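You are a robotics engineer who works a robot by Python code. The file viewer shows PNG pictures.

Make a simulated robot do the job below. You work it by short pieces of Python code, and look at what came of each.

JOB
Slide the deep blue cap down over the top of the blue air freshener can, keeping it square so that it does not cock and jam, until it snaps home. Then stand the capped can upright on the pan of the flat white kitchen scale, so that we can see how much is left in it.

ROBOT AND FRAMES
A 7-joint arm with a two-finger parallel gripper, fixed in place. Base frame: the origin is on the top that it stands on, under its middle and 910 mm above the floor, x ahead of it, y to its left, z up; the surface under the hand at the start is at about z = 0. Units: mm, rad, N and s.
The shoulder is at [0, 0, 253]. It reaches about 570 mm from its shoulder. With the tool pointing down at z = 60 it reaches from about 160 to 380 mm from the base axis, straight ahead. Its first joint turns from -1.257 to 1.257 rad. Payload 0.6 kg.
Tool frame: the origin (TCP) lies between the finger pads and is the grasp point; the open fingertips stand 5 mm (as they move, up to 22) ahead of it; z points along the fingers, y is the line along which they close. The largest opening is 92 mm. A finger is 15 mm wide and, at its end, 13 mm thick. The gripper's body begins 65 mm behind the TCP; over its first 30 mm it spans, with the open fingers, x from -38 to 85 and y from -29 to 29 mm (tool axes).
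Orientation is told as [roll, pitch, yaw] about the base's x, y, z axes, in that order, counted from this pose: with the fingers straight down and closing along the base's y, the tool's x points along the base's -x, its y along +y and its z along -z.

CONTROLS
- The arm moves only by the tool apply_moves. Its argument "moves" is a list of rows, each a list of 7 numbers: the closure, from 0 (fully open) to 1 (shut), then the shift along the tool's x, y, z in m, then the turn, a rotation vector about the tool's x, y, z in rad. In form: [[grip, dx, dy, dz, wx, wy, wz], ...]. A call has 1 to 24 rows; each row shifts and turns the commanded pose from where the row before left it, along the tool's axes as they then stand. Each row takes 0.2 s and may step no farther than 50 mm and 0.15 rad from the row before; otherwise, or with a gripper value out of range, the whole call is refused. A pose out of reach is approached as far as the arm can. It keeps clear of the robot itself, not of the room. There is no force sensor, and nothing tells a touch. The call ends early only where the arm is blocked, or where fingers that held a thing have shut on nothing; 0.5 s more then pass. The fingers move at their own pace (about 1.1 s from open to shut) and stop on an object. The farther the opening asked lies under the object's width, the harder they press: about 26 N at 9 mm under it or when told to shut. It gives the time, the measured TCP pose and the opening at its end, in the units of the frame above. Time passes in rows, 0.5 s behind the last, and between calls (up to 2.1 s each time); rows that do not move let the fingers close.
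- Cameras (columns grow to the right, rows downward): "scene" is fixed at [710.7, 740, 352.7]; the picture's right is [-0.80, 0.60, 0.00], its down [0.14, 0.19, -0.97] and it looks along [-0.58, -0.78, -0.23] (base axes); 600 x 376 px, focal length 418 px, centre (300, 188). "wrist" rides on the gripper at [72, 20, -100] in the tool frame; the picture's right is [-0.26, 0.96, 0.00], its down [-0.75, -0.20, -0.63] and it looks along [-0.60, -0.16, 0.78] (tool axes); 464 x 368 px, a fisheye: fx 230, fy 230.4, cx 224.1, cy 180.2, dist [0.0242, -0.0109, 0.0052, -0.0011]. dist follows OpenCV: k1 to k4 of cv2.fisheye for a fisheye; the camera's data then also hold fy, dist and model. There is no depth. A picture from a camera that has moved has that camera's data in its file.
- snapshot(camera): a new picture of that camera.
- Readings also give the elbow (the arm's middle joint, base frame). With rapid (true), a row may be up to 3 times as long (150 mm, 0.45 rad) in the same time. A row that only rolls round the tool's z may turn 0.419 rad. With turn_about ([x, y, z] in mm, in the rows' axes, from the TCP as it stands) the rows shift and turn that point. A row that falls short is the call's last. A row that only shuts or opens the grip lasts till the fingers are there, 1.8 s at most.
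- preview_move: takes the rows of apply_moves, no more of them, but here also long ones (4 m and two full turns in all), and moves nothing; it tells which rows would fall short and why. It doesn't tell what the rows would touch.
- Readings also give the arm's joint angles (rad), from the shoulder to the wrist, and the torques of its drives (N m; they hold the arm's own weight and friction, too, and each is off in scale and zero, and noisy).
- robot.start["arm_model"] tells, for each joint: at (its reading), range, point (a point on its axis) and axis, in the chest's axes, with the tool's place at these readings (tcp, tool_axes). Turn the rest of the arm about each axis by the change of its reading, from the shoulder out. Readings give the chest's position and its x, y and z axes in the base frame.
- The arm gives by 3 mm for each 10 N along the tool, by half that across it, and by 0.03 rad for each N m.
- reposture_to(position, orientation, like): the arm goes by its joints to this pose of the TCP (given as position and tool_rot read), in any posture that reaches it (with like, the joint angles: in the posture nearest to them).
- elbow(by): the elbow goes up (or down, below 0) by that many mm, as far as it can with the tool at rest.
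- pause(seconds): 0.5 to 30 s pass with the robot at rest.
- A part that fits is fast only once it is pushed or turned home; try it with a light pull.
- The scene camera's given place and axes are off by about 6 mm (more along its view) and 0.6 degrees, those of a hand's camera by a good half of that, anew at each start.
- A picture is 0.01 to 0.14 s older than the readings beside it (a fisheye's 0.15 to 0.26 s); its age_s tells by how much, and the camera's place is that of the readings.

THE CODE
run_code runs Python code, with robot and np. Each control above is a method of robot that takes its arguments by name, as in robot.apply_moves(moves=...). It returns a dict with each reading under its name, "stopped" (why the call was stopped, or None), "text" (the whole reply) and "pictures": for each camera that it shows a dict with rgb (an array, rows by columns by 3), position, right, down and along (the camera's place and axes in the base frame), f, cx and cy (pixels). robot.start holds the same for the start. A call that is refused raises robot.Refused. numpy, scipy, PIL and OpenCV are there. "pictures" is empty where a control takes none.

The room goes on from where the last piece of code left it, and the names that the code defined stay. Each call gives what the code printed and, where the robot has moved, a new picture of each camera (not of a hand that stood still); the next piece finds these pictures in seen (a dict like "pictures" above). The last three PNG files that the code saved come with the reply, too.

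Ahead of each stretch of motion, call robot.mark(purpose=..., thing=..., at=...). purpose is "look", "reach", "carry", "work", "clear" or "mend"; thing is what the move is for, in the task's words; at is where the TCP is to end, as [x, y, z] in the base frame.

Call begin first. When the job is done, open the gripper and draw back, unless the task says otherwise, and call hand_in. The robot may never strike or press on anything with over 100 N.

Request:
begin()

```text
The code runs in /workdir/runs/start0.
time_s: 0.0
position: [201.6, -30.6, 329.8]
tool_rot: [-0.001, 0.001, -0.001]
opening: 92.0
joint angles: [0.157, 0.017, 0.005, 1.29, -0.003, 1.836, -0.15]
joint torques: [-0.07, -2.5, -0.01, -2.07, 0.0, 0.01, -0.01]
elbow: [26.4, -4.7, 441.1]
chest position: [0.6, -0.2, 253.6]
chest axes: [[1.0, -0.0002, 0.0], [0.0002, 1.0, 0.0], [0.0, 0.0, 1.0]]
at 0 s; pictures: scene, wrist
```

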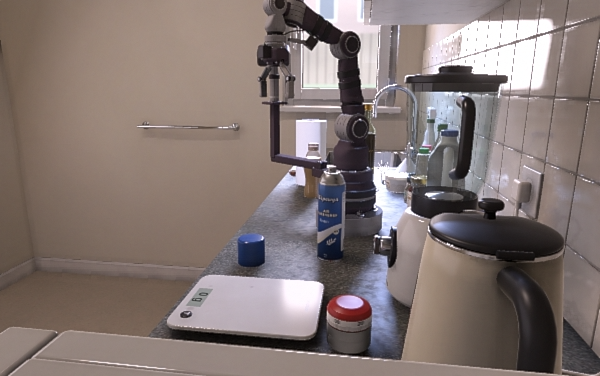

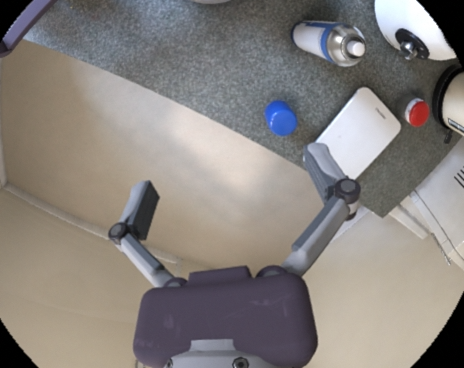

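```python
import numpy as np, cv2
from PIL import Image
s=robot.start
for k,v in s.items():
    if k!='pictures': print(k, v)
for c,p in s['pictures'].items():
    print(c,{k:v for k,v in p.items() if k!='rgb'})
sc=s['pictures']['scene']['rgb']; wr=s['pictures']['wrist']['rgb']
Image.fromarray(sc[130:376,140:460]).resize((1280,984),Image.BICUBIC).save('a.png')
Image.fromarray(wr[0:230,230:464]).resize((1170,1150),Image.BICUBIC).save('b.png')
Image.fromarray(sc).resize((1200,752),Image.BICUBIC).save('c.png')
```

```text
stopped None
text time_s: 0.0
position: [201.6, -30.6, 329.8]
tool_rot: [-0.001, 0.001, -0.001]
opening: 92.0
joint angles: [0.157, 0.017, 0.005, 1.29, -0.003, 1.836, -0.15]
joint torques: [-0.07, -2.5, -0.01, -2.07, 0.0, 0.01, -0.01]
elbow: [26.4, -4.7, 441.1]
chest position: [0.6, -0.2, 253.6]
chest axes: [[1.0, -0.0002, 0.0], [0.0002, 1.0, 0.0], [0.0, 0.0, 1.0]]
time_s 0.0
position [201.6, -30.6, 329.8]
tool_rot [-0.001, 0.001, -0.001]
opening 92.0
joint angles [0.157, 0.017, 0.005, 1.29, -0.003, 1.836, -0.15]
joint torques [-0.07, -2.5, -0.01, -2.07, 0.0, 0.01, -0.01]
elbow [26.4, -4.7, 441.1]
chest position [0.6, -0.2, 253.6]
chest axes [[1.0, -0.0002, 0.0], [0.0002, 1.0, 0.0], [0.0, 0.0, 1.0]]
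arm_model {'at': [0.15778, 0.01693, 0.00506, 1.28927, -0.00314, 1.83521, -0.14923], 'range': [[-1.20428, 1.20428], [-1.46608, 2.05949], [-2.56563, 2.56563], [0.03491, 2.56563], [-1.46608, 1.46608], [-2.00713, 2.00713], [-3.00197, 3.00197]], 'point': [[0.0, 0.0, -103.0], [0.0, 0.0, 0.0], [1.0, -0.2, 57.0], [25.5, -3.9, 189.6], [156.0, -24.0, 248.8], [201.0, -30.8, 261.1], [201.0, -30.8, 203.1]], 'axis': [[0.0, 0.0, -1.0], [0.1572, 0.9876, 0.0], [0.0168, -0.0027, 0.9999], [0.1521, 0.9884, 0.0001], [0.2584, -0.0397, -0.9652], [0.1491, 0.9888, -0.0007], [0.0, -0.0007, -1.0]], 'slides': [False, False, False, False, False, False, False], 'tcp': [201.0, -30.9, 77.1], 'tool_axes': [[-1.0, 0.0004, 0.0], [0.0004, 1.0, -0.0007], [0.0, -0.0007, -1.0]]}
scene {'position': array([710.7, 740. , 352.7]), 'right': array([-0.7998,  0.6003,  0.    ]), 'down': array([ 0.1392,  0.1854, -0.9728]), 'along': array([-0.5839, -0.778 , -0.2318]), 'f': 417.6, 'cx': 300.0, 'cy': 188.0, 'age_s': 0.02}
wrist {'position': array([128.4, -10.1, 430.3]), 'right': array([ 2.635e-01,  9.647e-01, -8.000e-04]), 'down': array([ 0.7537, -0.2053,  0.6242]), 'along': array([ 0.6021, -0.1651, -0.7812]), 'f': 230.0, 'cx': 224.1, 'cy': 180.2, 'fy': 230.4, 'dist': array([ 0.0242, -0.0109,  0.0052, -0.0011]), 'model': 'fisheye', 'age_s': 0.219}
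at 0 s; pictures: a.png, b.png, c.png
```

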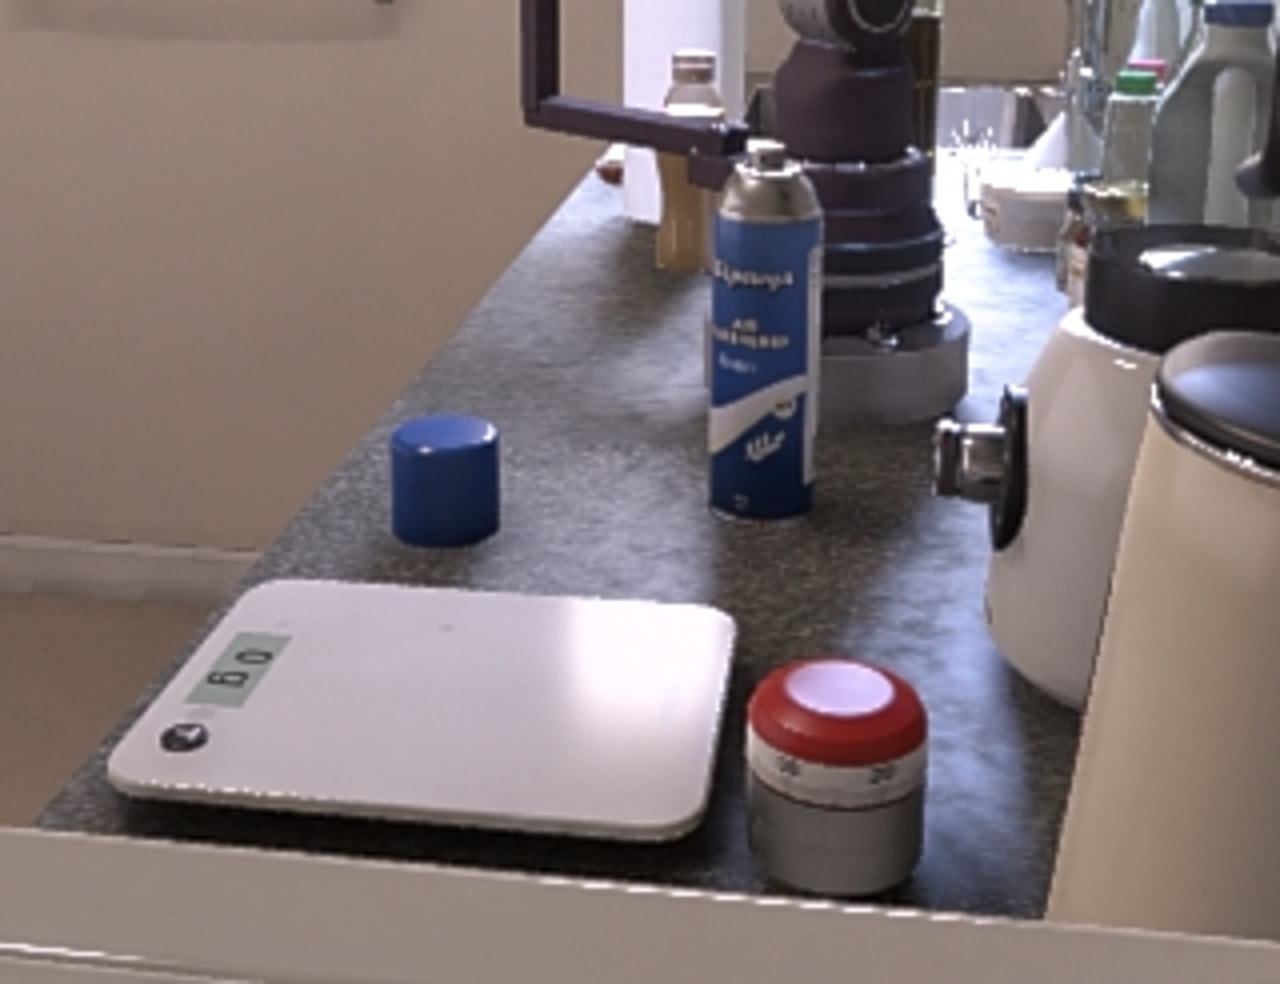

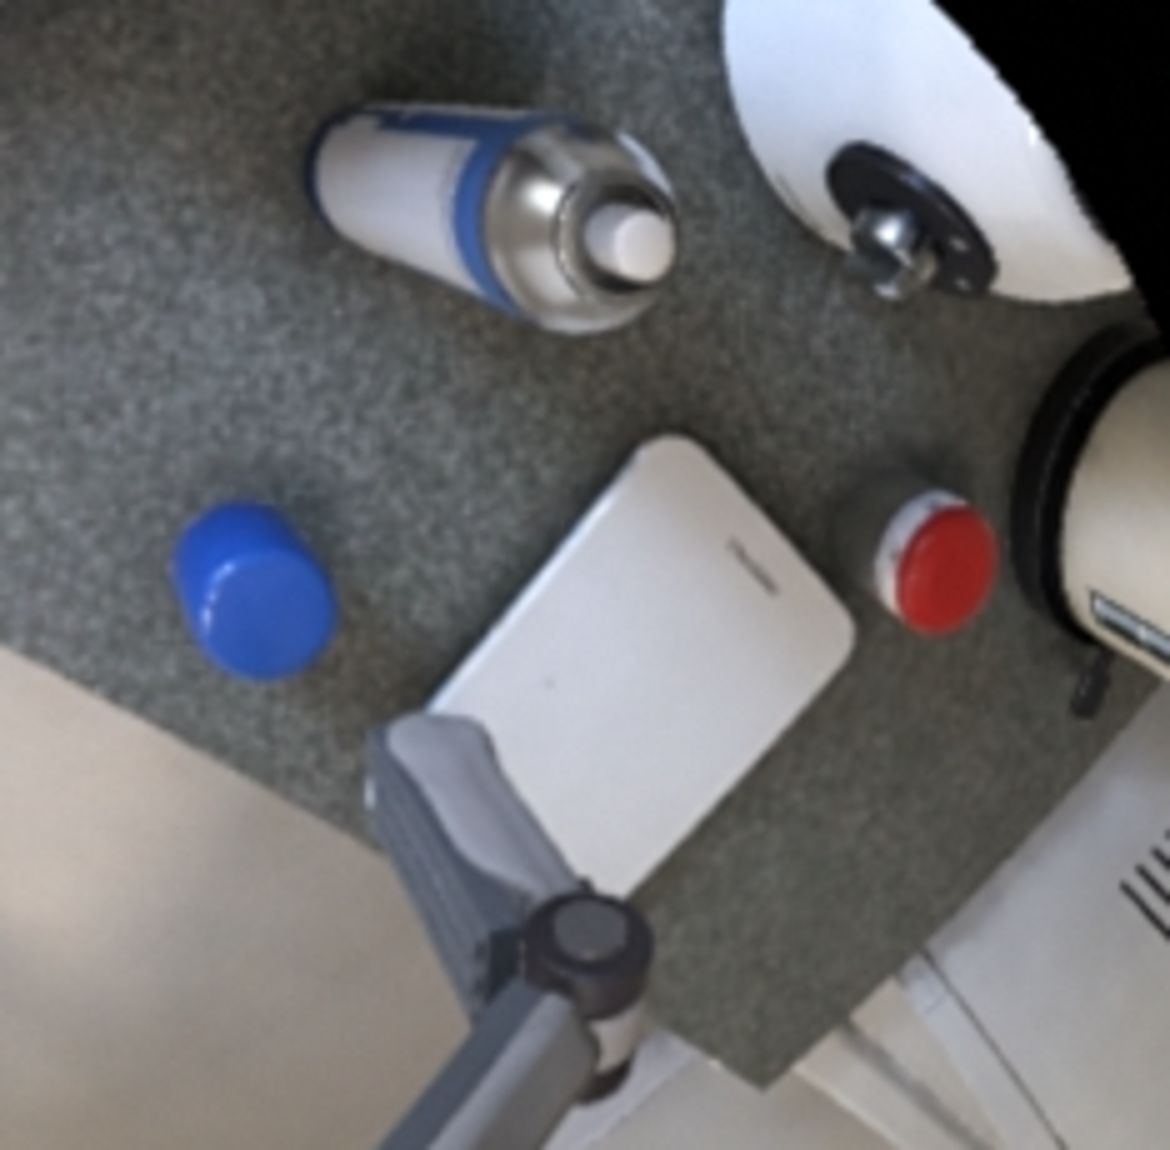

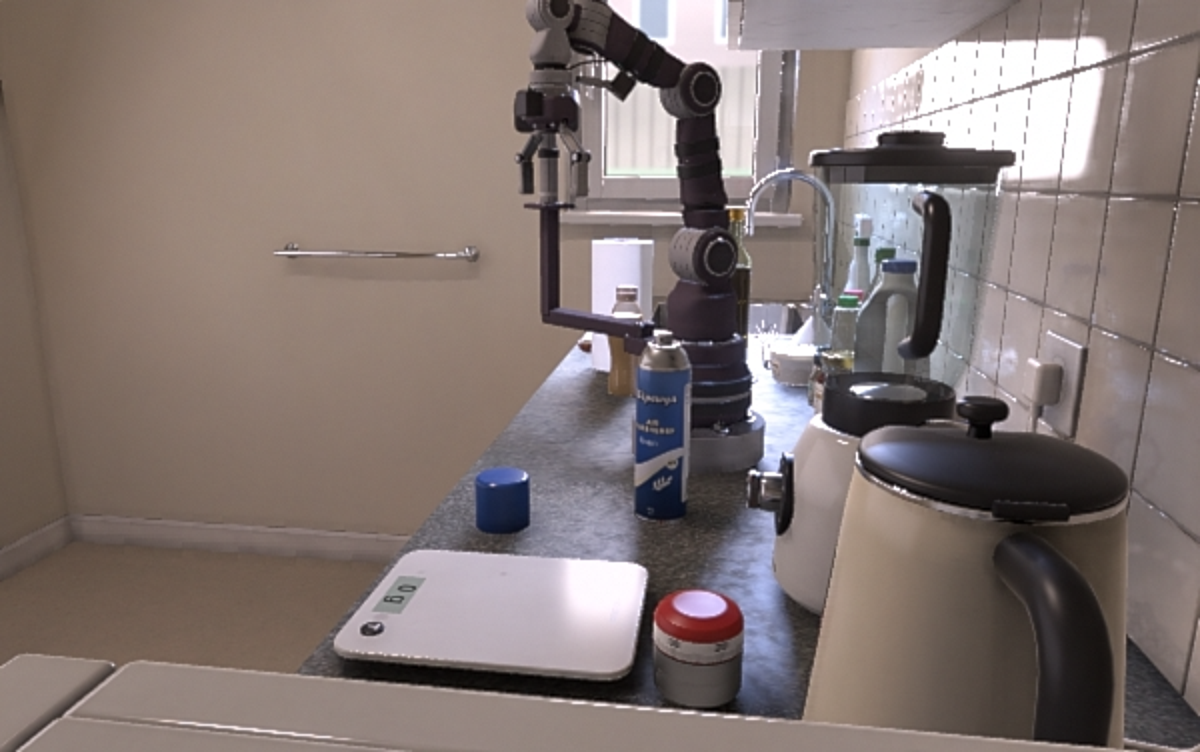

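```python
from scipy.spatial.transform import Rotation as Rot
def ray(p,u,v):
    if p.get('model')=='fisheye':
        K=np.array([[p['f'],0,p['cx']],[0,p['fy'],p['cy']],[0,0,1.]])
        x=(u-p['cx'])/p['f']; y=(v-p['cy'])/p['fy']; td=np.hypot(x,y); t=td
        k=p['dist']
        for i in range(30):
            t=td/(1+k[0]*t**2+k[1]*t**4+k[2]*t**6+k[3]*t**8)
        d=np.array([np.sin(t)*x/max(td,1e-9),np.sin(t)*y/max(td,1e-9),np.cos(t)])
    else:
        d=np.array([(u-p['cx'])/p['f'],(v-p['cy'])/p['f'],1.])
    w=d[0]*np.array(p['right'])+d[1]*np.array(p['down'])+d[2]*np.array(p['along'])
    return np.array(p['position'],float), w/np.linalg.norm(w)
def proj(p,P):
    P=np.atleast_2d(P)-np.array(p['position'])
    x=P@np.array(p['right']);y=P@np.array(p['down']);z=P@np.array(p['along'])
    if p.get('model')=='fisheye':
        r=np.hypot(x,y);t=np.arctan2(r,z);k=p['dist']
        td=t*(1+k[0]*t**2+k[1]*t**4+k[2]*t**6+k[3]*t**8)
        return np.stack([p['cx']+p['f']*td*x/r,p['cy']+p['fy']*td*y/r],1)
    return np.stack([p['cx']+p['f']*x/z,p['cy']+p['f']*y/z],1)
def onz(p,u,v,z=0):
    o,d=ray(p,u,v); return o+d*(z-o[2])/d[2]
def tri(rs):
    A=np.zeros((3,3));b=np.zeros(3)
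    for o,d in rs:
        M=np.eye(3)-np.outer(d,d);A+=M;b+=M@o
    P=np.linalg.solve(A,b)
    return P,[np.linalg.norm(np.cross(P-o,d)) for o,d in rs]
S0=s['pictures']['scene'];W0=s['pictures']['wrist']
def A(x,y): return (140+x/4-0.5,130+y/4-0.5)
def B(x,y): return (230+x/5-0.5,y/5-0.5)
print('cap top',tri([ray(S0,*A(444,434)),ray(W0,*B(270,613))]))
print('nozzle top',tri([ray(S0,*A(766,147)),ray(W0,*B(640,245))]))
print('cap bottom front',onz(S0,*A(445,547)), 'can bottom front',onz(S0,*A(760,523)))
for nm,pt in dict(a=(270,581),b=(735,610),c=(690,830),d=(108,775)).items():
    print(nm,onz(S0,*A(*pt),z=20))
print('dot',tri([ray(S0,*A(447,628)),ray(W0,*B(548,683))]))
print('timer',tri([ray(S0,*A(838,686)),ray(W0,*B(952,570))]))
print('knob',tri([ray(S0,*A(945,458)),ray(W0,*B(885,262))]))
print('button',onz(S0,*A(183,737),z=20),'display',onz(S0,*A(240,668),z=20))
```

```text
cap top (array([314.533638  ,  47.66169649,  60.80481166]), [np.float64(0.5888882493069342), np.float64(0.5888882493069376)])
nozzle top (array([172.21700703, 120.92342479, 201.67367739]), [np.float64(2.665934856954989), np.float64(2.665934856955037)])
cap bottom front [315.91615649  46.61874688   0.        ] can bottom front [167.40808229 119.83881112   0.        ]
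a [421.72056896  70.4555466   20.        ]
b [270.00439381 221.2542899   20.        ]
c [390.45964162 340.80356603  20.        ]
d [538.44819251 186.46243755  20.        ]
dot (array([387.70004273, 170.85232537,  26.7675066 ]), [np.float64(0.7789555617970739), np.float64(0.7789555617970343)])
timer (array([342.79592027, 358.49312479,  66.18922395]), [np.float64(2.594756371227541), np.float64(2.594756371227483)])
knob (array([205.16523481, 280.82050993,  94.50109103]), [np.float64(0.5302421630087262), np.float64(0.5302421630087926)])
button [506.4073025  177.53249989  20.        ] display [466.77811456 139.69346182  20.        ]
at 0 s; pictures: none, as the robot has not moved
```

```python
def crop(p,x0,y0,x1,y1,k,name,curves=(),pts=(),gamma=1.0):
    im=p['rgb'][y0:y1,x0:x1]
    if gamma!=1: im=(255*(im/255.)**gamma).astype(np.uint8)
    im=cv2.resize(im,None,fx=k,fy=k,interpolation=cv2.INTER_CUBIC).copy()
    cols=[(255,0,0),(0,255,0),(255,255,0),(255,0,255),(0,255,255)]
    for i,c in enumerate(curves):
        q=((np.array(c)-[x0,y0]+0.5)*k-0.5)
        cv2.polylines(im,[np.round(q*16).astype(np.int32)],False,cols[i%5],1,cv2.LINE_AA,4)
    for i,c in enumerate(pts):
        for q in ((np.atleast_2d(c)-[x0,y0]+0.5)*k-0.5):
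            cv2.circle(im,(int(round(q[0])),int(round(q[1]))),2,cols[i%5],-1)
    Image.fromarray(im).save(name)
def circ(c,r,z,n=72,a0=0,a1=2*np.pi):
    a=np.linspace(a0,a1,n); return np.stack([c[0]+r*np.cos(a),c[1]+r*np.sin(a),np.full(n,z,float)],1)
crop(S0,300,155,390,270,10,'a.png',gamma=0.8)
crop(S0,225,222,280,275,16,'b.png',gamma=0.8)
pts=np.array([[0,0,0],[0,0,253],s['elbow'],s['position'],[201.6,-30.6,514],[201.6,-30.6+46,325],[201.6,-30.6-46,325]])
crop(S0,240,0,400,250,5,'c.png',pts=[proj(S0,pts)],gamma=0.7)
print(onz(W0,*B(225,503)),onz(W0,*B(307,180)))
```

```text
[2.92932693e+02 4.67371662e+01 5.68434189e-14] [174.42252794  99.96606692   0.        ]
at 0 s; pictures: a.png, b.png, c.png
```

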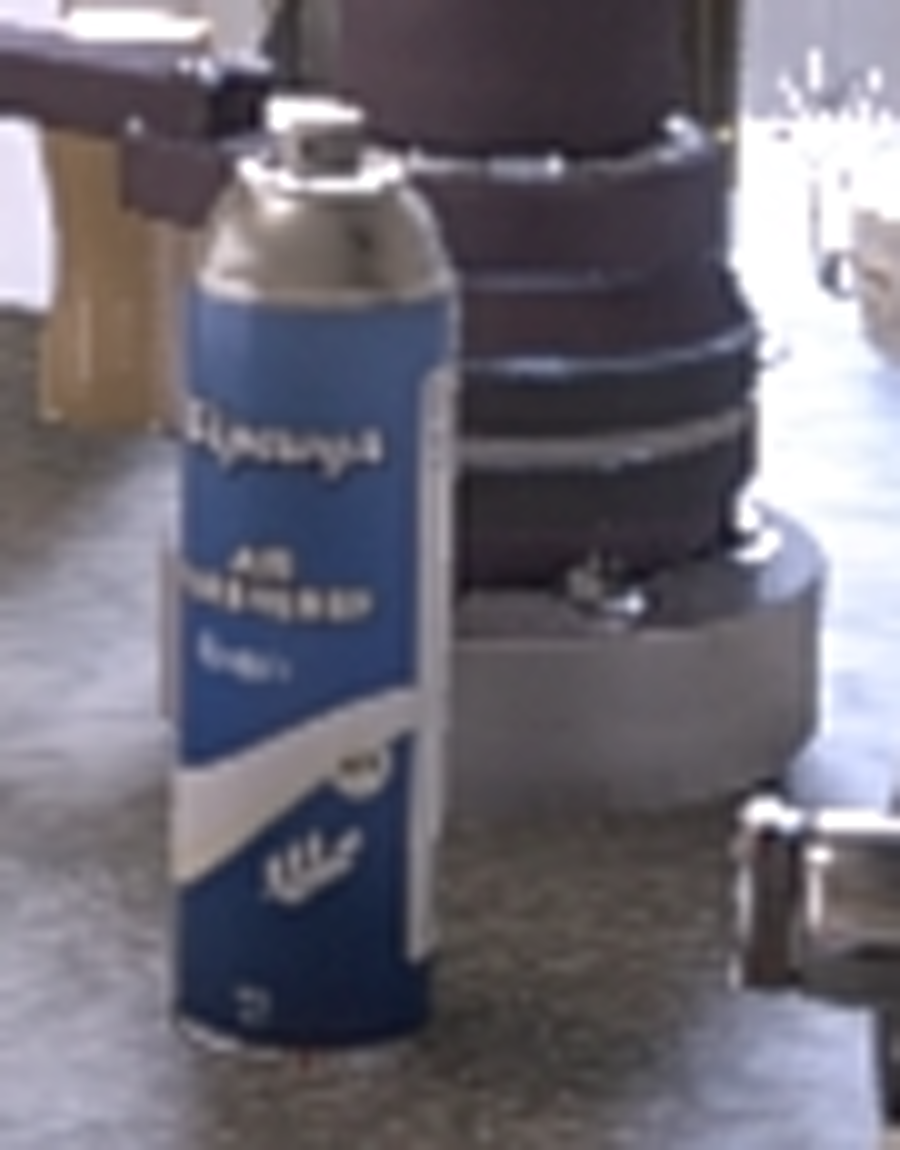

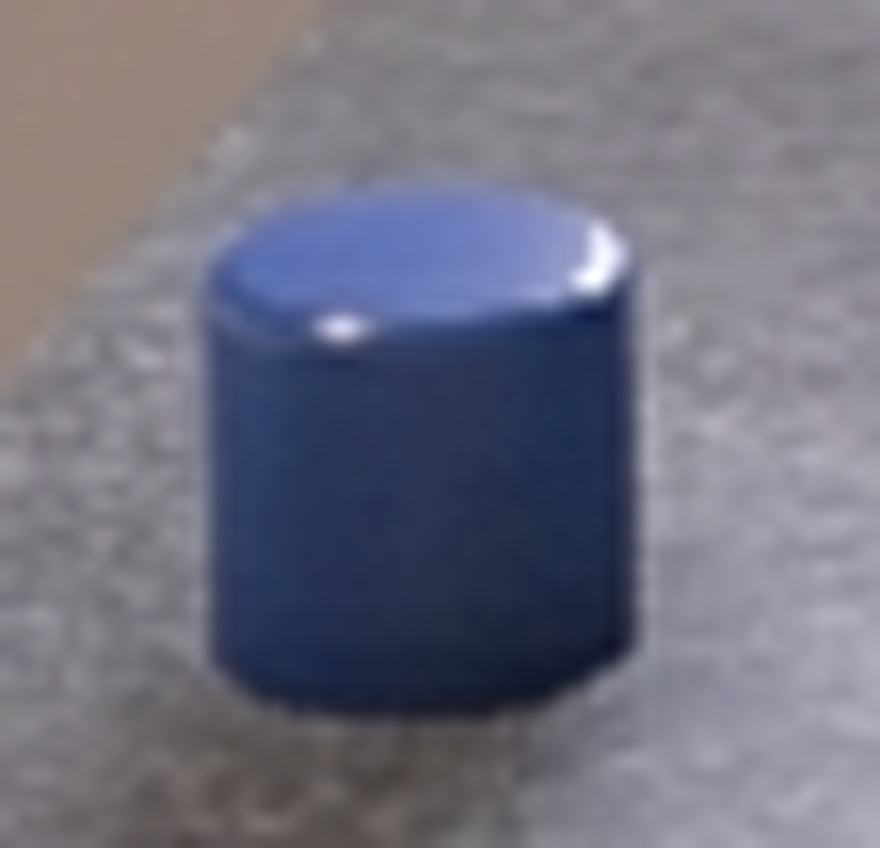

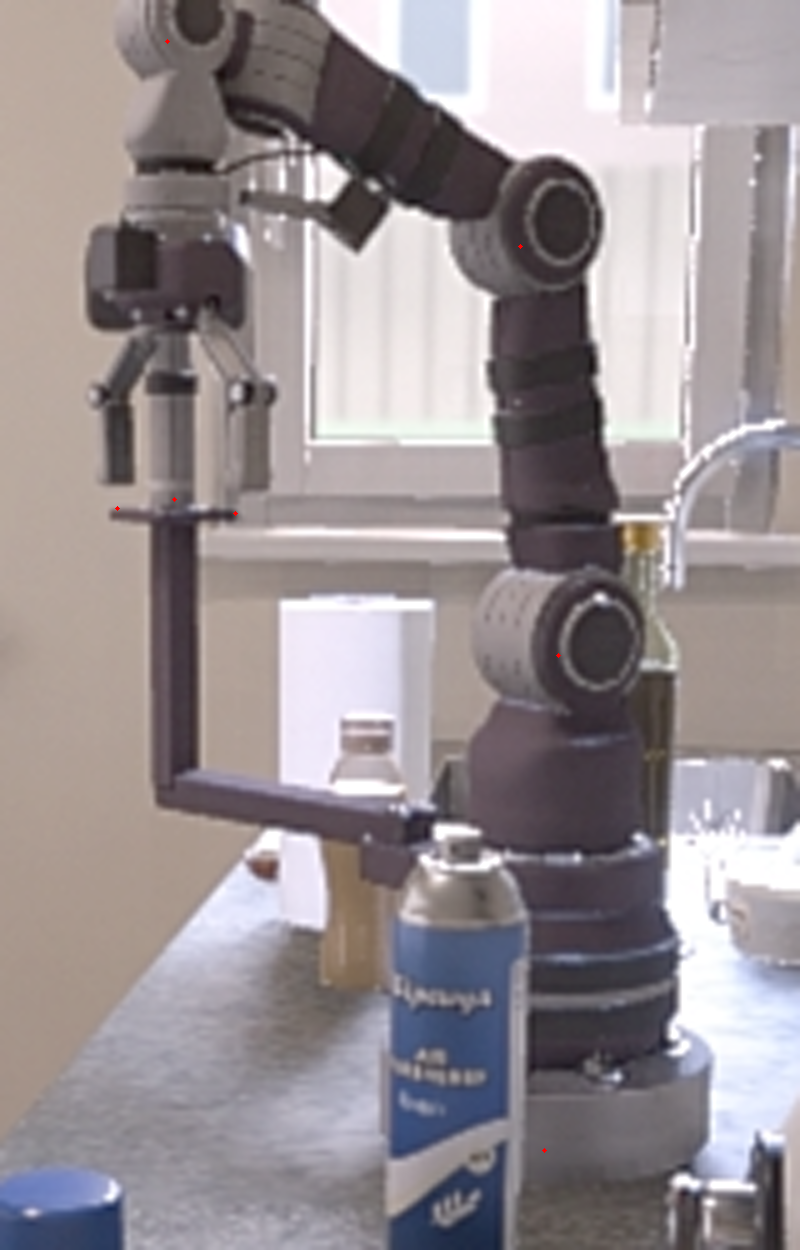

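```python
from scipy.optimize import least_squares
from scipy.ndimage import map_coordinates, gaussian_filter
R0=np.diag([-1.,1,-1])
def Rtool(rpy): return Rot.from_euler('xyz',rpy).as_matrix()@R0
def corr(p,c):
    M=np.stack([p['right'],p['down'],p['along']],1).astype(float)
    U,_,Vt=np.linalg.svd(M);M=U@Vt
    q=dict(p); q['position']=np.array(p['position'])+M@c[:3]
    M2=M@Rot.from_rotvec(c[3:6]).as_matrix()
    q['right'],q['down'],q['along']=M2.T
    return q
def C5(x,y): return (240+(x+.5)/5-.5,(y+.5)/5-.5)
def Ca(x,y): return (300+(x+.5)/10-.5,155+(y+.5)/10-.5)
def Cb(x,y): return (225+(x+.5)/16-.5,222+(y+.5)/16-.5)
def d_side(p,uv,c,r):
    o,d=ray(p,*uv); n=np.array([-d[1],d[0]]);n/=np.linalg.norm(n)
    t=np.linalg.norm(c-o[:2])/np.linalg.norm(d[:2])
    return (abs((c-o[:2])@n)-r)*p['f']/t
def d_circ(p,uv,c,r,z):
    q=proj(p,circ(c,r,z,181)); uv=np.array(uv)
    i=np.argmin(np.linalg.norm((q[1:]+q[:-1])/2-uv,axis=1)); t=q[i+1]-q[i];t/=np.linalg.norm(t)
    e=uv-q[i]; return t[0]*e[1]-t[1]*e[0]
def res0(x):
    cs,cw=x[:6],x[6:12]; cap=x[12:14];rc,hc=x[14:16];can=x[16:18];rn,hs,hn=x[18:21];dot=x[21:24]
    S=corr(S0,cs);W=corr(W0,cw);r=[]
    r+=list(cs/[4,4,7,.007,.007,.007]*.5)+list(cw/[2.2,2.2,3,.004,.004,.004]*.5)
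    r+=list((proj(S,[0,0,253])[0]-C5(558,638))*.5)
    r+=list((proj(S,[201.6,-30.6,324.8])[0]-C5(178,487))*.5)
    r+=[d_side(S,Ca(822,600),np.zeros(2),x[24]),d_side(S,Ca(160,600),np.zeros(2),x[24]),.5*d_circ(S,Ca(600,815),np.zeros(2),x[24],0)]
    for uv in [Cb(205,350),Cb(210,620),Cb(636,330),Cb(640,620)]: r.append(d_side(S,uv,cap,rc))
    for uv in [Cb(300,712),Cb(420,720),Cb(560,692)]: r.append(d_circ(S,uv,cap,rc,0))
    r+=list(proj(S,[*cap,hc])[0]-Cb(420,255))+list(proj(W,[*cap,hc])[0]-B(270,613))
    for uv in [B(174,565),B(195,520),B(240,501),B(275,513)]: r.append(d_circ(W,uv,cap,rc,0))
    for uv in [B(188,625),B(312,555)]: r.append(d_side(W,uv,cap,rc))
    for uv in [Ca(186,340),Ca(173,950),Ca(457,340),Ca(436,990)]: r.append(d_side(S,uv,can,rn))
    r.append(d_circ(S,Ca(300,1058),can,rn,0)); r.append(d_circ(S,Ca(320,308),can,rn,hs))
    r+=list(proj(S,[*can,hn])[0]-Ca(320,110))+list(proj(W,[*can,hn])[0]-B(642,245))
    for uv in [B(400,103),B(520,110),B(360,245),B(470,293)]: r.append(d_side(W,uv,can,rn))
    r.append(d_circ(W,B(306,180),can,rn,0)); r.append(d_circ(W,B(484,220),can,rn,hs))
    r+=list(proj(S,dot)[0]-A(447,628))+list(proj(W,dot)[0]-B(548,683))
    return np.array(r)
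x0=np.r_[np.zeros(12),314,48,26,50,170,120,26,155,192,388,171,18,80]
f0=least_squares(res0,x0,x_scale=np.r_[[1,1,1,.002,.002,.002]*2,np.ones(13)])
np.set_printoptions(precision=3,suppress=True,linewidth=150)
print(f0.x);print(f0.fun)
cs,cw=f0.x[:6],f0.x[6:12]
S=corr(S0,cs);W=corr(W0,cw);zs=f0.x[23]
for nm,pt in dict(a=(255,577),b=(742,607),c=(697,832),d=(92,783),btn=(183,737),disp1=(291,636),disp2=(246,706)).items():
    print(nm,onz(S,*A(*pt),z=zs))
for nm,pt in dict(b=(667,418),c=(870,632),logo=(752,566)).items(): print(nm,onz(W,*B(*pt),z=zs))
```

```text
[ -1.31    5.671  14.745   0.002   0.003  -0.004   5.226   0.665  -2.074   0.006   0.001   0.002 314.502  53.211  24.388  60.555 175.476 131.832
  26.049 157.942 197.033 387.052 177.122  27.754  81.768]
[-0.164  0.709  1.053  0.13   0.217 -0.26   1.188  0.151 -0.346  0.694  0.112  0.195  0.09   0.633 -0.779  0.664 -0.071  0.47  -1.98   0.755  0.965
  1.147  1.082 -2.803 -5.001 -2.201 -0.244  0.136 -0.613  0.599  0.144 -1.032 -0.704 -0.23   1.772  0.789  0.125  0.522  0.244  0.083 -2.916 -1.179
  0.525  1.869  1.994  0.184  0.996  0.881  0.172  0.862 -0.428 -1.777 -0.119 -0.028  0.075 -0.142]
a [429.734  85.     27.754]
b [276.869 234.804  27.754]
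c [395.462 351.716  27.754]
d [543.856 205.125  27.754]
btn [507.136 194.803  27.754]
disp1 [441.496 145.732  27.754]
disp2 [479.677 187.597  27.754]
b [277.815 233.512  27.754]
c [393.158 353.511  27.754]
logo [349.056 278.565  27.754]
at 0 s; pictures: none, as the robot has not moved
```

```python
x0[3]=-0.011
f0=least_squares(res0,x0,x_scale=np.r_[[1,1,1,.002,.002,.002]*2,np.ones(13)])
print(f0.x);print(f0.fun)
cs,cw=f0.x[:6],f0.x[6:12]
S=corr(S0,cs);W=corr(W0,cw);zs=f0.x[23]
for nm,pt in dict(a=(255,577),b=(742,607),c=(697,832),d=(92,783),btn=(183,737),disp1=(291,636),disp2=(246,706)).items():
    print(nm,onz(S,*A(*pt),z=zs))
for nm,pt in dict(b=(667,418),c=(870,632),logo=(752,566)).items(): print(nm,onz(W,*B(*pt),z=zs))
print('blender foot',[onz(W,*B(*p)) for p in [(723,20),(745,140),(800,222)]], onz(S,*A(988,620)),onz(S,*A(1075,705)))
print('jar',onz(S,*A(1075,305)),'bottle',onz(S,*A(680,270)))
print('post',onz(S,*C5(175,800),z=170),onz(W,3,50,z=170))
```

```text
[ -1.768   4.519  -6.513  -0.008   0.001  -0.001  -0.525  -0.846  -4.209   0.001   0.001  -0.001 317.91   49.354  27.317  50.277 172.792 127.686
  27.173 160.776 192.539 392.373 176.752  17.317  84.251]
[-0.221  0.565 -0.465 -0.559  0.088 -0.054 -0.119 -0.192 -0.702  0.11   0.141 -0.141 -0.032 -0.638 -0.156 -0.079 -0.168  0.117  0.256 -0.18   0.126
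 -0.014 -0.136  0.404  0.196 -0.011 -0.151  0.149 -0.71   0.668 -0.147  0.057  0.17  -0.523  0.585 -0.239 -0.269  0.319  0.408  0.1   -0.934  0.554
  0.211  0.625  0.709 -0.082  0.221  0.187  0.116  0.458 -0.174 -0.841  0.054  0.013 -0.034  0.064]
a [436.883  81.677  17.317]
b [279.438 236.849  17.317]
c [399.964 355.527  17.317]
d [553.75  203.063  17.317]
btn [515.882 192.943  17.317]
disp1 [448.586 143.561  17.317]
disp2 [487.617 185.916  17.317]
b [279.135 234.429  17.317]
c [397.48  358.139  17.317]
logo [352.33  281.011  17.317]
blender foot [array([120.687, 285.165,   0.   ]), array([169.965, 289.986,   0.   ]), array([205.017, 316.452,   0.   ])] [176.05 286.86   0.  ] [204.636 358.938   0.   ]
jar [-262.531  -18.338    0.   ] bottle [ -88.233 -273.686    0.   ]
post [ 151.638 -110.809  170.   ] [  16.643 -306.83   170.   ]
at 0 s; pictures: none, as the robot has not moved
```

```python
from scipy.interpolate import PchipInterpolator
AM=s['arm_model'];CH=np.array([0,0,253.])
def fk(q,full=False):
    R=np.eye(3);t=np.zeros(3);P=[];Ax=[]
    for i in range(7):
        p=np.array(AM['point'][i]);a=np.array(AM['axis'][i]);a=a/np.linalg.norm(a)
        P.append(R@p+t+CH);Ax.append(R@a)
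        Ri=Rot.from_rotvec(a*(q[i]-AM['at'][i])).as_matrix()
        t=t+R@(p-Ri@p);R=R@Ri
    tcp=R@np.array(AM['tcp'])+t+CH;Rt=R@np.array(AM['tool_axes']).T
    return (tcp,Rt,np.array(P),np.array(Ax)) if full else (tcp,Rt)
def ik(p,R,q0):
    lo,hi=np.array(AM['range']).T
    def f(q):
        t,Rt=fk(q);return np.r_[t-p,200*Rot.from_matrix(Rt@R.T).as_rotvec(),1.0*(q-q0)]
    r=least_squares(f,np.clip(q0,lo+1e-3,hi-1e-3),bounds=(lo,hi));return r.x,np.linalg.norm(r.fun[:6])
def RT(yaw,tilt=0,roll=0): return Rtool([np.radians(roll),-np.radians(tilt),np.radians(yaw)])
def rows_from(p0,Ra,poses):
    rows=[];p=np.array(p0,float);R=Ra
    for (pn,Rn,g) in poses:
        rows.append([float(g),*map(float,R.T@(np.array(pn)-p)/1000),*map(float,Rot.from_matrix(R.T@Rn).as_rotvec())]);p=np.array(pn,float);R=Rn
    return rows
cmd=dict(p=np.array(s['position']),R=RT(0),g=0.)
route=[((318,49,95),RT(9),0),((318,49,36),RT(9),0),((290,65,230),RT(12),0),((173,128,245),RT(20),0),((173,128,190),RT(20),0),
       ((173,128,185),RT(55,30),0),((173,128,160),RT(78,55),0),((173,128,125),RT(88,65),0),((230,150,165),RT(75,65),0),((320,195,170),RT(52,65),0),((401,235,165),RT(32,65),0),((401,235,142),RT(32,65),0),((320,185,185),RT(32,65),0)]
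q=np.array(AM['at'])
for p,R,g in route:
    q,e=ik(np.array(p),R,q);_,_,P,_=fk(q,True);print(p,q,round(e,2),'elbow',P[3].round(),'wr',P[5].round())
print(robot.preview_move(moves=rows_from(cmd['p'],cmd['R'],route))['text'])
```

```text
(318, 49, 95) [-0.125  0.806  0.061  1.37   0.078  0.965 -0.053] 0.01 elbow [151.  20. 368.] wr [318.  49. 279.]
(318, 49, 36) [-0.125  0.992  0.06   1.364  0.072  0.786 -0.05 ] 0.0 elbow [170.  23. 338.] wr [318.  49. 220.]
(290, 65, 230) [-0.221  0.468  0.02   1.212  0.082  1.461 -0.053] 0.01 elbow [103.  24. 412.] wr [290.  65. 414.]
(173, 128, 245) [-0.415  0.009  0.226  1.752  0.012  1.38   0.281] 0.01 elbow [ 20.  14. 443.] wr [173. 128. 429.]
(173, 128, 190) [-0.425  0.072  0.23   1.976  0.036  1.095  0.273] 0.0 elbow [ 30.  19. 441.] wr [173. 128. 374.]
(173, 128, 185) [-0.34  -0.282 -0.04   2.516 -0.337  0.457 -0.442] 0.02 elbow [-29. -11. 442.] wr [120.  53. 344.]
(173, 128, 160) [ 1.204  0.536  1.003  2.566 -0.536  0.302 -1.471] 5.78 elbow [ 56. -94. 410.] wr [149. -20. 266.]
(173, 128, 125) [ 1.056  0.979  0.746  2.403 -0.454  0.408 -1.867] 0.01 elbow [  96. -138.  345.] wr [167. -39. 203.]
(230, 150, 165) [ 0.999  0.852  0.954  2.35  -0.482  0.175 -1.471] 0.01 elbow [  97. -118.  368.] wr [187. -11. 243.]
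(320, 195, 170) [ 0.583  0.905  1.035  2.11  -0.145 -0.329 -1.005] 0.01 elbow [141. -70. 361.] wr [217.  64. 248.]
(401, 235, 165) [ 0.109  1.107  1.061  1.575  0.384 -0.467 -0.666] 0.01 elbow [176.   0. 328.] wr [260. 147. 243.]
(401, 235, 142) [ 0.092  1.178  1.009  1.565  0.319 -0.524 -0.707] 0.0 elbow [181.   2. 315.] wr [260. 147. 220.]
(320, 185, 185) [ 0.427  0.755  1.215  2.252  0.46  -0.664 -0.325] 0.01 elbow [132. -37. 386.] wr [179.  97. 263.]
would fall short: row 7, 8, 9 (row 7: joint 4 at its end (1 is at the shoulder); short by 22.0 mm and 0.489 rad; another posture of the arm reaches the last pose)
at 0 s; pictures: scene, wrist
```

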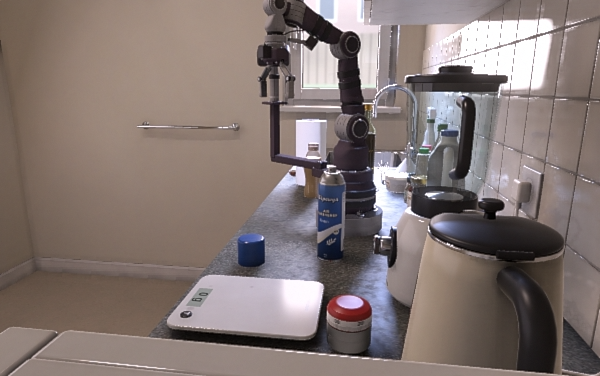

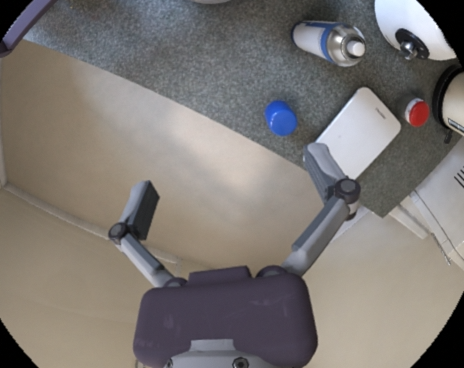

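```python
def test(route):
    q=np.array(AM['at'])
    for p,R,g in route:
        q,e=ik(np.array(p),R,q);_,_,P,_=fk(q,True);print(p,q,round(e,2),'elbow',P[3].round(),'wr',P[5].round(),np.linalg.norm(P[5]-CH).round())
    print(robot.preview_move(moves=rows_from(cmd['p'],cmd['R'],route))['text']);print()
pre=[((318,49,36),RT(9),0),((290,65,230),RT(12),0),((173,128,245),RT(30),0),((173,128,190),RT(30),0)]
test(pre+[((173,128,188),RT(70,20),0),((173,128,170),RT(95,45),0),((173,128,130),RT(103,62),0),((230,150,165),RT(85,62),0),((320,195,170),RT(60,62),0),((401,235,165),RT(45,62),0),((401,235,147),RT(45,62),0),((340,175,195),RT(45,62),0)])
test([((318,49,95),RT(15,38),0),((318,49,36),RT(15,38),0),((300,65,230),RT(10,38),0),((173,128,245),RT(-15,38),0),((173,128,190),RT(-15,38),0),((250,170,235),RT(0,38),0),((401,235,235),RT(30,38),0),((401,235,212),RT(30,38),0)])
```

```text
(318, 49, 36) [-0.125  0.992  0.061  1.364  0.072  0.786 -0.05 ] 0.01 elbow [170.  23. 338.] wr [318.  49. 220.] 323.0
(290, 65, 230) [-0.221  0.468  0.02   1.212  0.083  1.461 -0.053] 0.01 elbow [103.  24. 412.] wr [290.  65. 414.] 338.0
(173, 128, 245) [-0.418  0.009  0.223  1.752  0.011  1.38   0.106] 0.01 elbow [ 20.  14. 443.] wr [173. 128. 429.] 278.0
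(173, 128, 190) [-0.428  0.072  0.227  1.976  0.036  1.095  0.099] 0.0 elbow [ 30.  19. 441.] wr [173. 128. 374.] 247.0
(173, 128, 188) [-0.302 -0.135  0.019  2.285 -0.373  0.734 -0.613] 0.01 elbow [ -3.  -1. 444.] wr [151.  69. 361.] 198.0
(173, 128, 170) [ 0.096  0.256 -0.144  2.317 -0.993  0.591 -1.319] 0.01 elbow [ 69. -10. 431.] wr [184.  -2. 300.] 190.0
(173, 128, 130) [ 0.269  0.792 -0.102  2.133 -1.201  0.586 -1.63 ] 0.01 elbow [145. -42. 370.] wr [210. -30. 216.] 215.0
(230, 150, 165) [ 0.239  0.632 -0.023  2.126 -1.173  0.315 -1.295] 0.0 elbow [127. -31. 393.] wr [216. -12. 251.] 216.0
(320, 195, 170) [ 0.006  0.637  0.118  1.956 -0.77  -0.161 -0.814] 0.01 elbow [131.   2. 392.] wr [239.  54. 256.] 245.0
(401, 235, 165) [-0.209  0.862  0.217  1.476 -0.298 -0.169 -0.414] 0.01 elbow [154.  38. 360.] wr [286. 120. 251.] 310.0
(401, 235, 147) [-0.212  0.923  0.21   1.47  -0.309 -0.217 -0.44 ] 0.0 elbow [160.  39. 350.] wr [286. 120. 233.] 311.0
(340, 175, 195) [-0.031  0.461  0.152  2.044 -0.521 -0.28  -0.543] 0.01 elbow [104.   7. 413.] wr [225.  60. 281.] 235.0
every row is in reach

(318, 49, 95) [ 0.028  0.529  0.119  2.217 -0.07  -0.251 -0.202] 0.03 elbow [115.  -1. 406.] wr [209.  20. 240.] 210.0
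(318, 49, 36) [ 0.018  0.835  0.102  2.143 -0.078 -0.481 -0.25 ] 0.0 elbow [156.  -1. 364.] wr [209.  20. 181.] 222.0
(300, 65, 230) [-0.061 -0.039  0.18   2.095  0.039  0.423  0.041] 0.01 elbow [ 14.   5. 444.] wr [188.  45. 375.] 229.0
(173, 128, 245) [-0.008 -0.322  1.126  2.151  0.614  0.91   0.862] 0.03 elbow [-51.  20. 436.] wr [ 64. 157. 390.] 218.0
(173, 128, 190) [ 0.355 -0.302  1.522  2.344  0.457  0.665  1.129] 0.02 elbow [-44.  40. 435.] wr [ 64. 157. 335.] 188.0
(250, 170, 235) [ 0.996 -0.374  1.675  1.937  0.098  0.664  0.703] 0.02 elbow [-20.  72. 429.] wr [137. 170. 380.] 252.0
(401, 235, 235) [ 1.204 -0.484  1.585  1.929 -0.303  0.236  0.363] 122.61 elbow [-11.  91. 421.] wr [163. 151. 374.] 253.0
(401, 235, 212) [ 1.204 -0.613  1.583  1.977 -0.351  0.162  0.454] 127.43 elbow [-18. 110. 408.] wr [156. 161. 354.] 246.0
every row is in reach
at 0 s; pictures: scene, wrist
```

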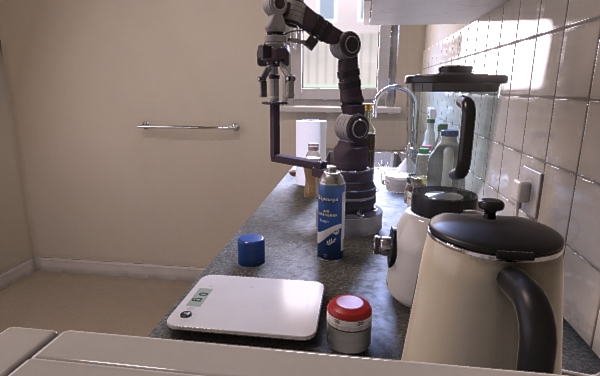

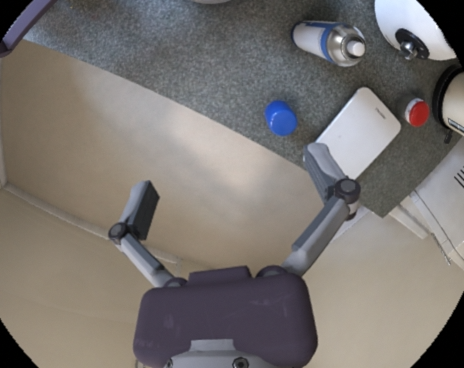

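```python
cur=np.array([*s['position'],0,0,0,0.])  # x y z yaw tilt roll grip
def plan(wps,vmax=38,wmax=0.12,n=None,start=None):
    P=np.array([cur if start is None else start]+[list(w) for w in wps],float)
    def cost(a,b):
        return max(np.linalg.norm(a[:3]-b[:3])/vmax,Rot.from_matrix(RT(*a[3:6]).T@RT(*b[3:6])).magnitude()/wmax,1e-6)
    u=np.r_[0,np.cumsum([cost(P[i],P[i+1]) for i in range(len(P)-1)])]
    f=PchipInterpolator(u,P); uu=np.linspace(0,u[-1],400); D=f(uu)
    L=np.r_[0,np.cumsum([cost(D[i],D[i+1]) for i in range(399)])]
    if n is None: n=int(np.ceil(L[-1]+2))
    v=np.array([min(1,(i+1)/3,(n-i)/3) for i in range(n)]); t=np.cumsum(v)/v.sum()
    return f(np.interp(t*L[-1],L,uu))
def torows(Q): return rows_from(cur[:3],RT(*cur[3:6]),[(q[:3],RT(*q[3:6]),np.clip(q[6],0,1)) for q in Q])
LOG=[dict(r=s,W=W0,S=S0,cmd=cur.copy())]
def go(Q):
    global cur
    r=robot.apply_moves(moves=torows(Q)); cur=np.array(Q[-1],float)
    print('cmd',cur,len(Q),'rows; stopped:',r['stopped']);print('\n'.join(l for l in r['text'].split('\n') if not l.startswith('chest')))
    return r
def grab(r):
    w=robot.snapshot(camera='wrist'); sc=robot.snapshot(camera='scene')
    LOG.append(dict(r=r,W=w['pictures']['wrist'],S=sc['pictures']['scene'],cmd=cur.copy())); return LOG[-1]
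robot.mark(purpose='reach',thing='deep blue cap',at=[318,49,38])
r=go(plan([(295,30,190,9,0,0,.08),(318,49,88,12,0,0,.13)]))
L=grab(r)
crop(L['W'],0,0,464,368,3,'a.png',curves=[proj(corr(L['W'],cw),circ((317.9,49.4),27.3,z)) for z in (0,50.3)])
crop(L['S'],200,100,400,290,6,'b.png',gamma=.8)
```

```text
cmd [318.    49.    88.    12.     0.     0.     0.13] 10 rows; stopped: None
time_s: 2.6
position: [317.4, 48.1, 89.4]
tool_rot: [0.004, -0.001, 0.206]
opening: 80.1
joint angles: [-0.159, 0.815, -0.026, 1.388, -0.04, 0.937, -0.033]
joint torques: [0.09, -5.14, 0.03, -1.78, -0.02, -0.06, -0.02]
elbow: [152.9, 25.6, 366.6]
joints allow a turn about the tool's z of: [4.014, -3.84]
at 3 s; pictures: scene, wrist, a.png, b.png
```

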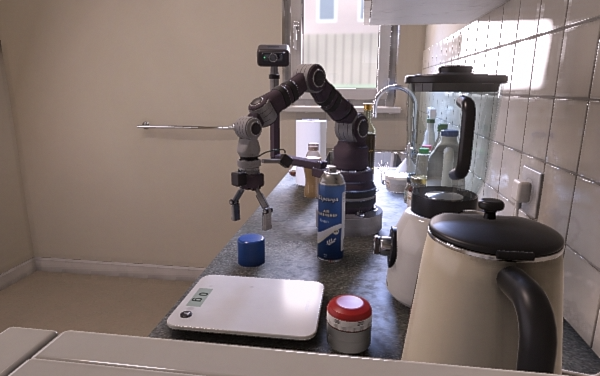

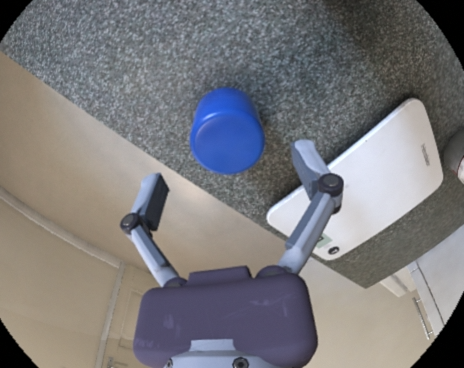

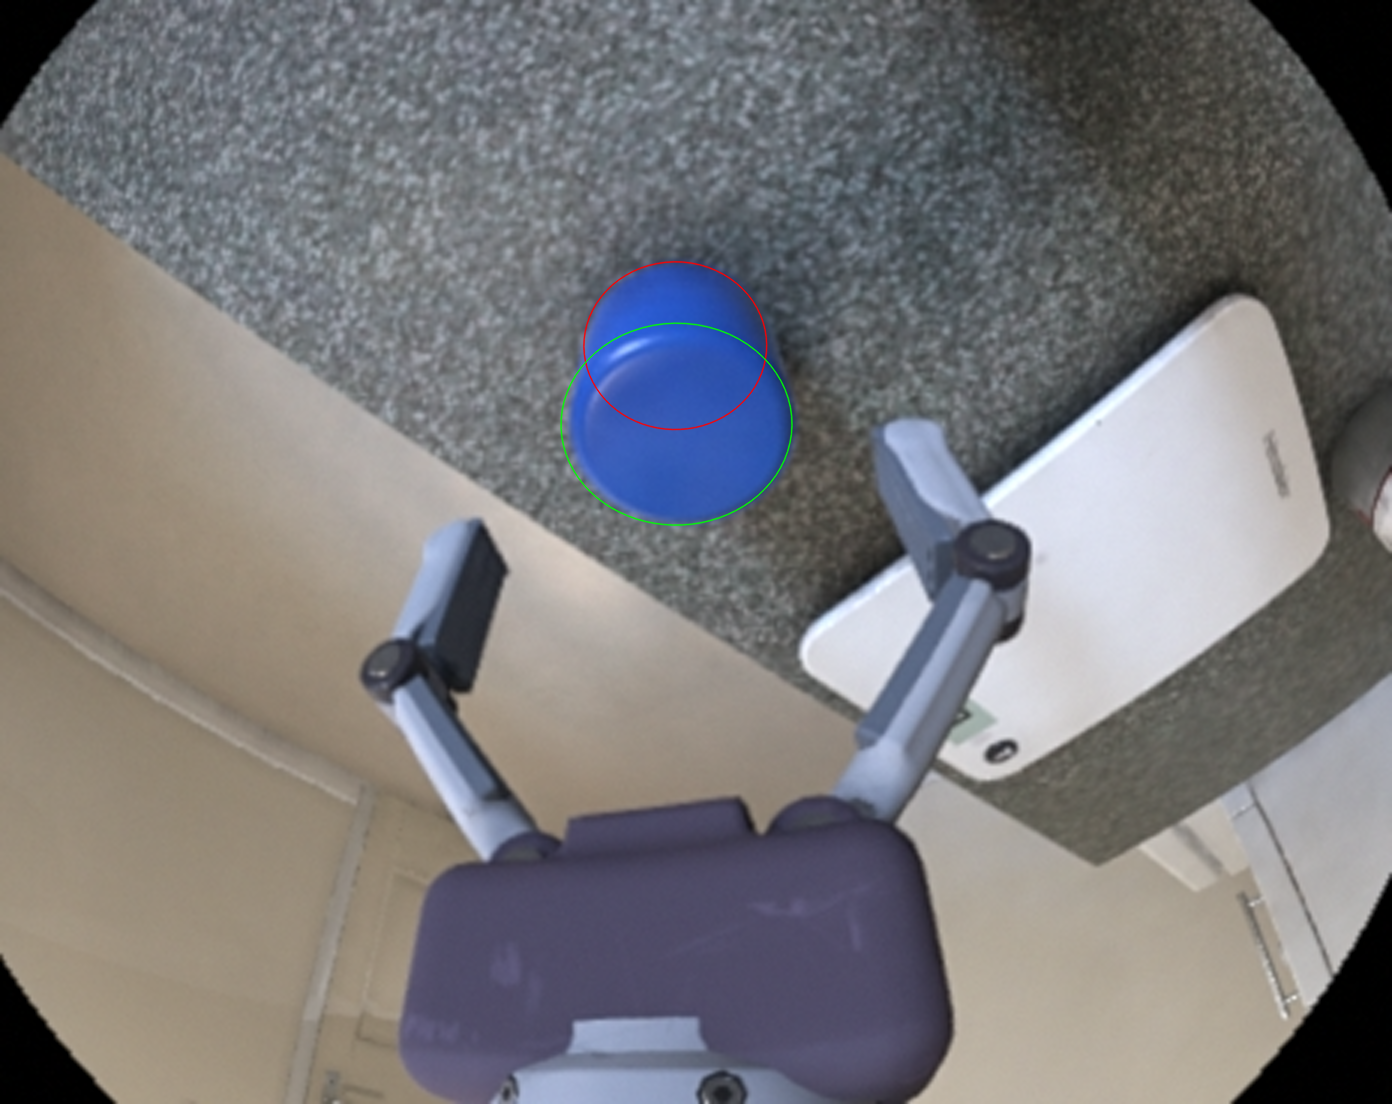

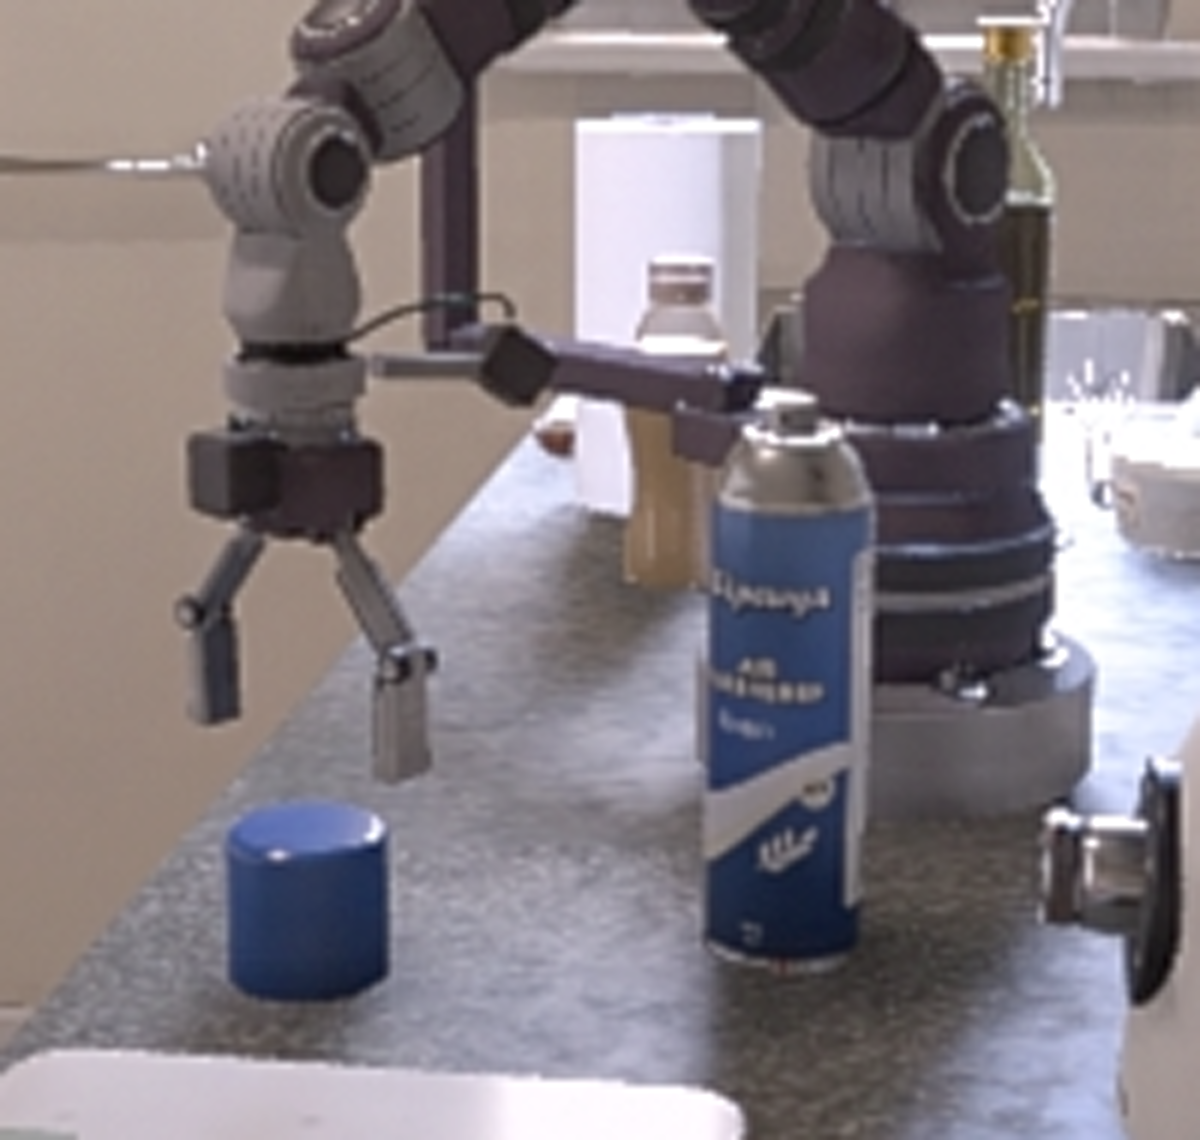

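```python
W1=L['W'];S1=L['S']
def toolpts(r,P): return np.array(r['position'])+np.atleast_2d(P)@Rtool(r['tool_rot']).T
def fingers(r,zt,op=None):
    op=op or r['opening']
    return [toolpts(r,[[7.5,sg*op/2,zt-30],[7.5,sg*op/2,zt],[-7.5,sg*op/2,zt],[-7.5,sg*op/2,zt-30]]) for sg in (-1,1)]
crop(W1,110,75,360,245,6,'a.png',curves=[proj(corr(W1,cw),c) for c in fingers(r,10)]+[proj(W1,c) for c in fingers(r,10)],gamma=.8)
crop(S1,215,165,290,275,12,'b.png',curves=[proj(corr(S1,cs),c) for c in fingers(r,10)+[toolpts(r,[[0,0,-184],[0,0,90]])]],gamma=.8)
for l in LOG:
    Rt=Rtool(l['r']['tool_rot']);print(Rt.T@(l['W']['position']-l['r']['position']),Rt.T@l['W']['along'],Rt.T@l['W']['right'])
```

```text
[  73.321   20.326 -100.447] [-0.603 -0.164  0.781] [-0.263  0.965 -0.   ]
[  73.564   20.902 -100.191] [-0.602 -0.163  0.782] [-0.262  0.965  0.   ]
at 3 s; pictures: a.png, b.png
```

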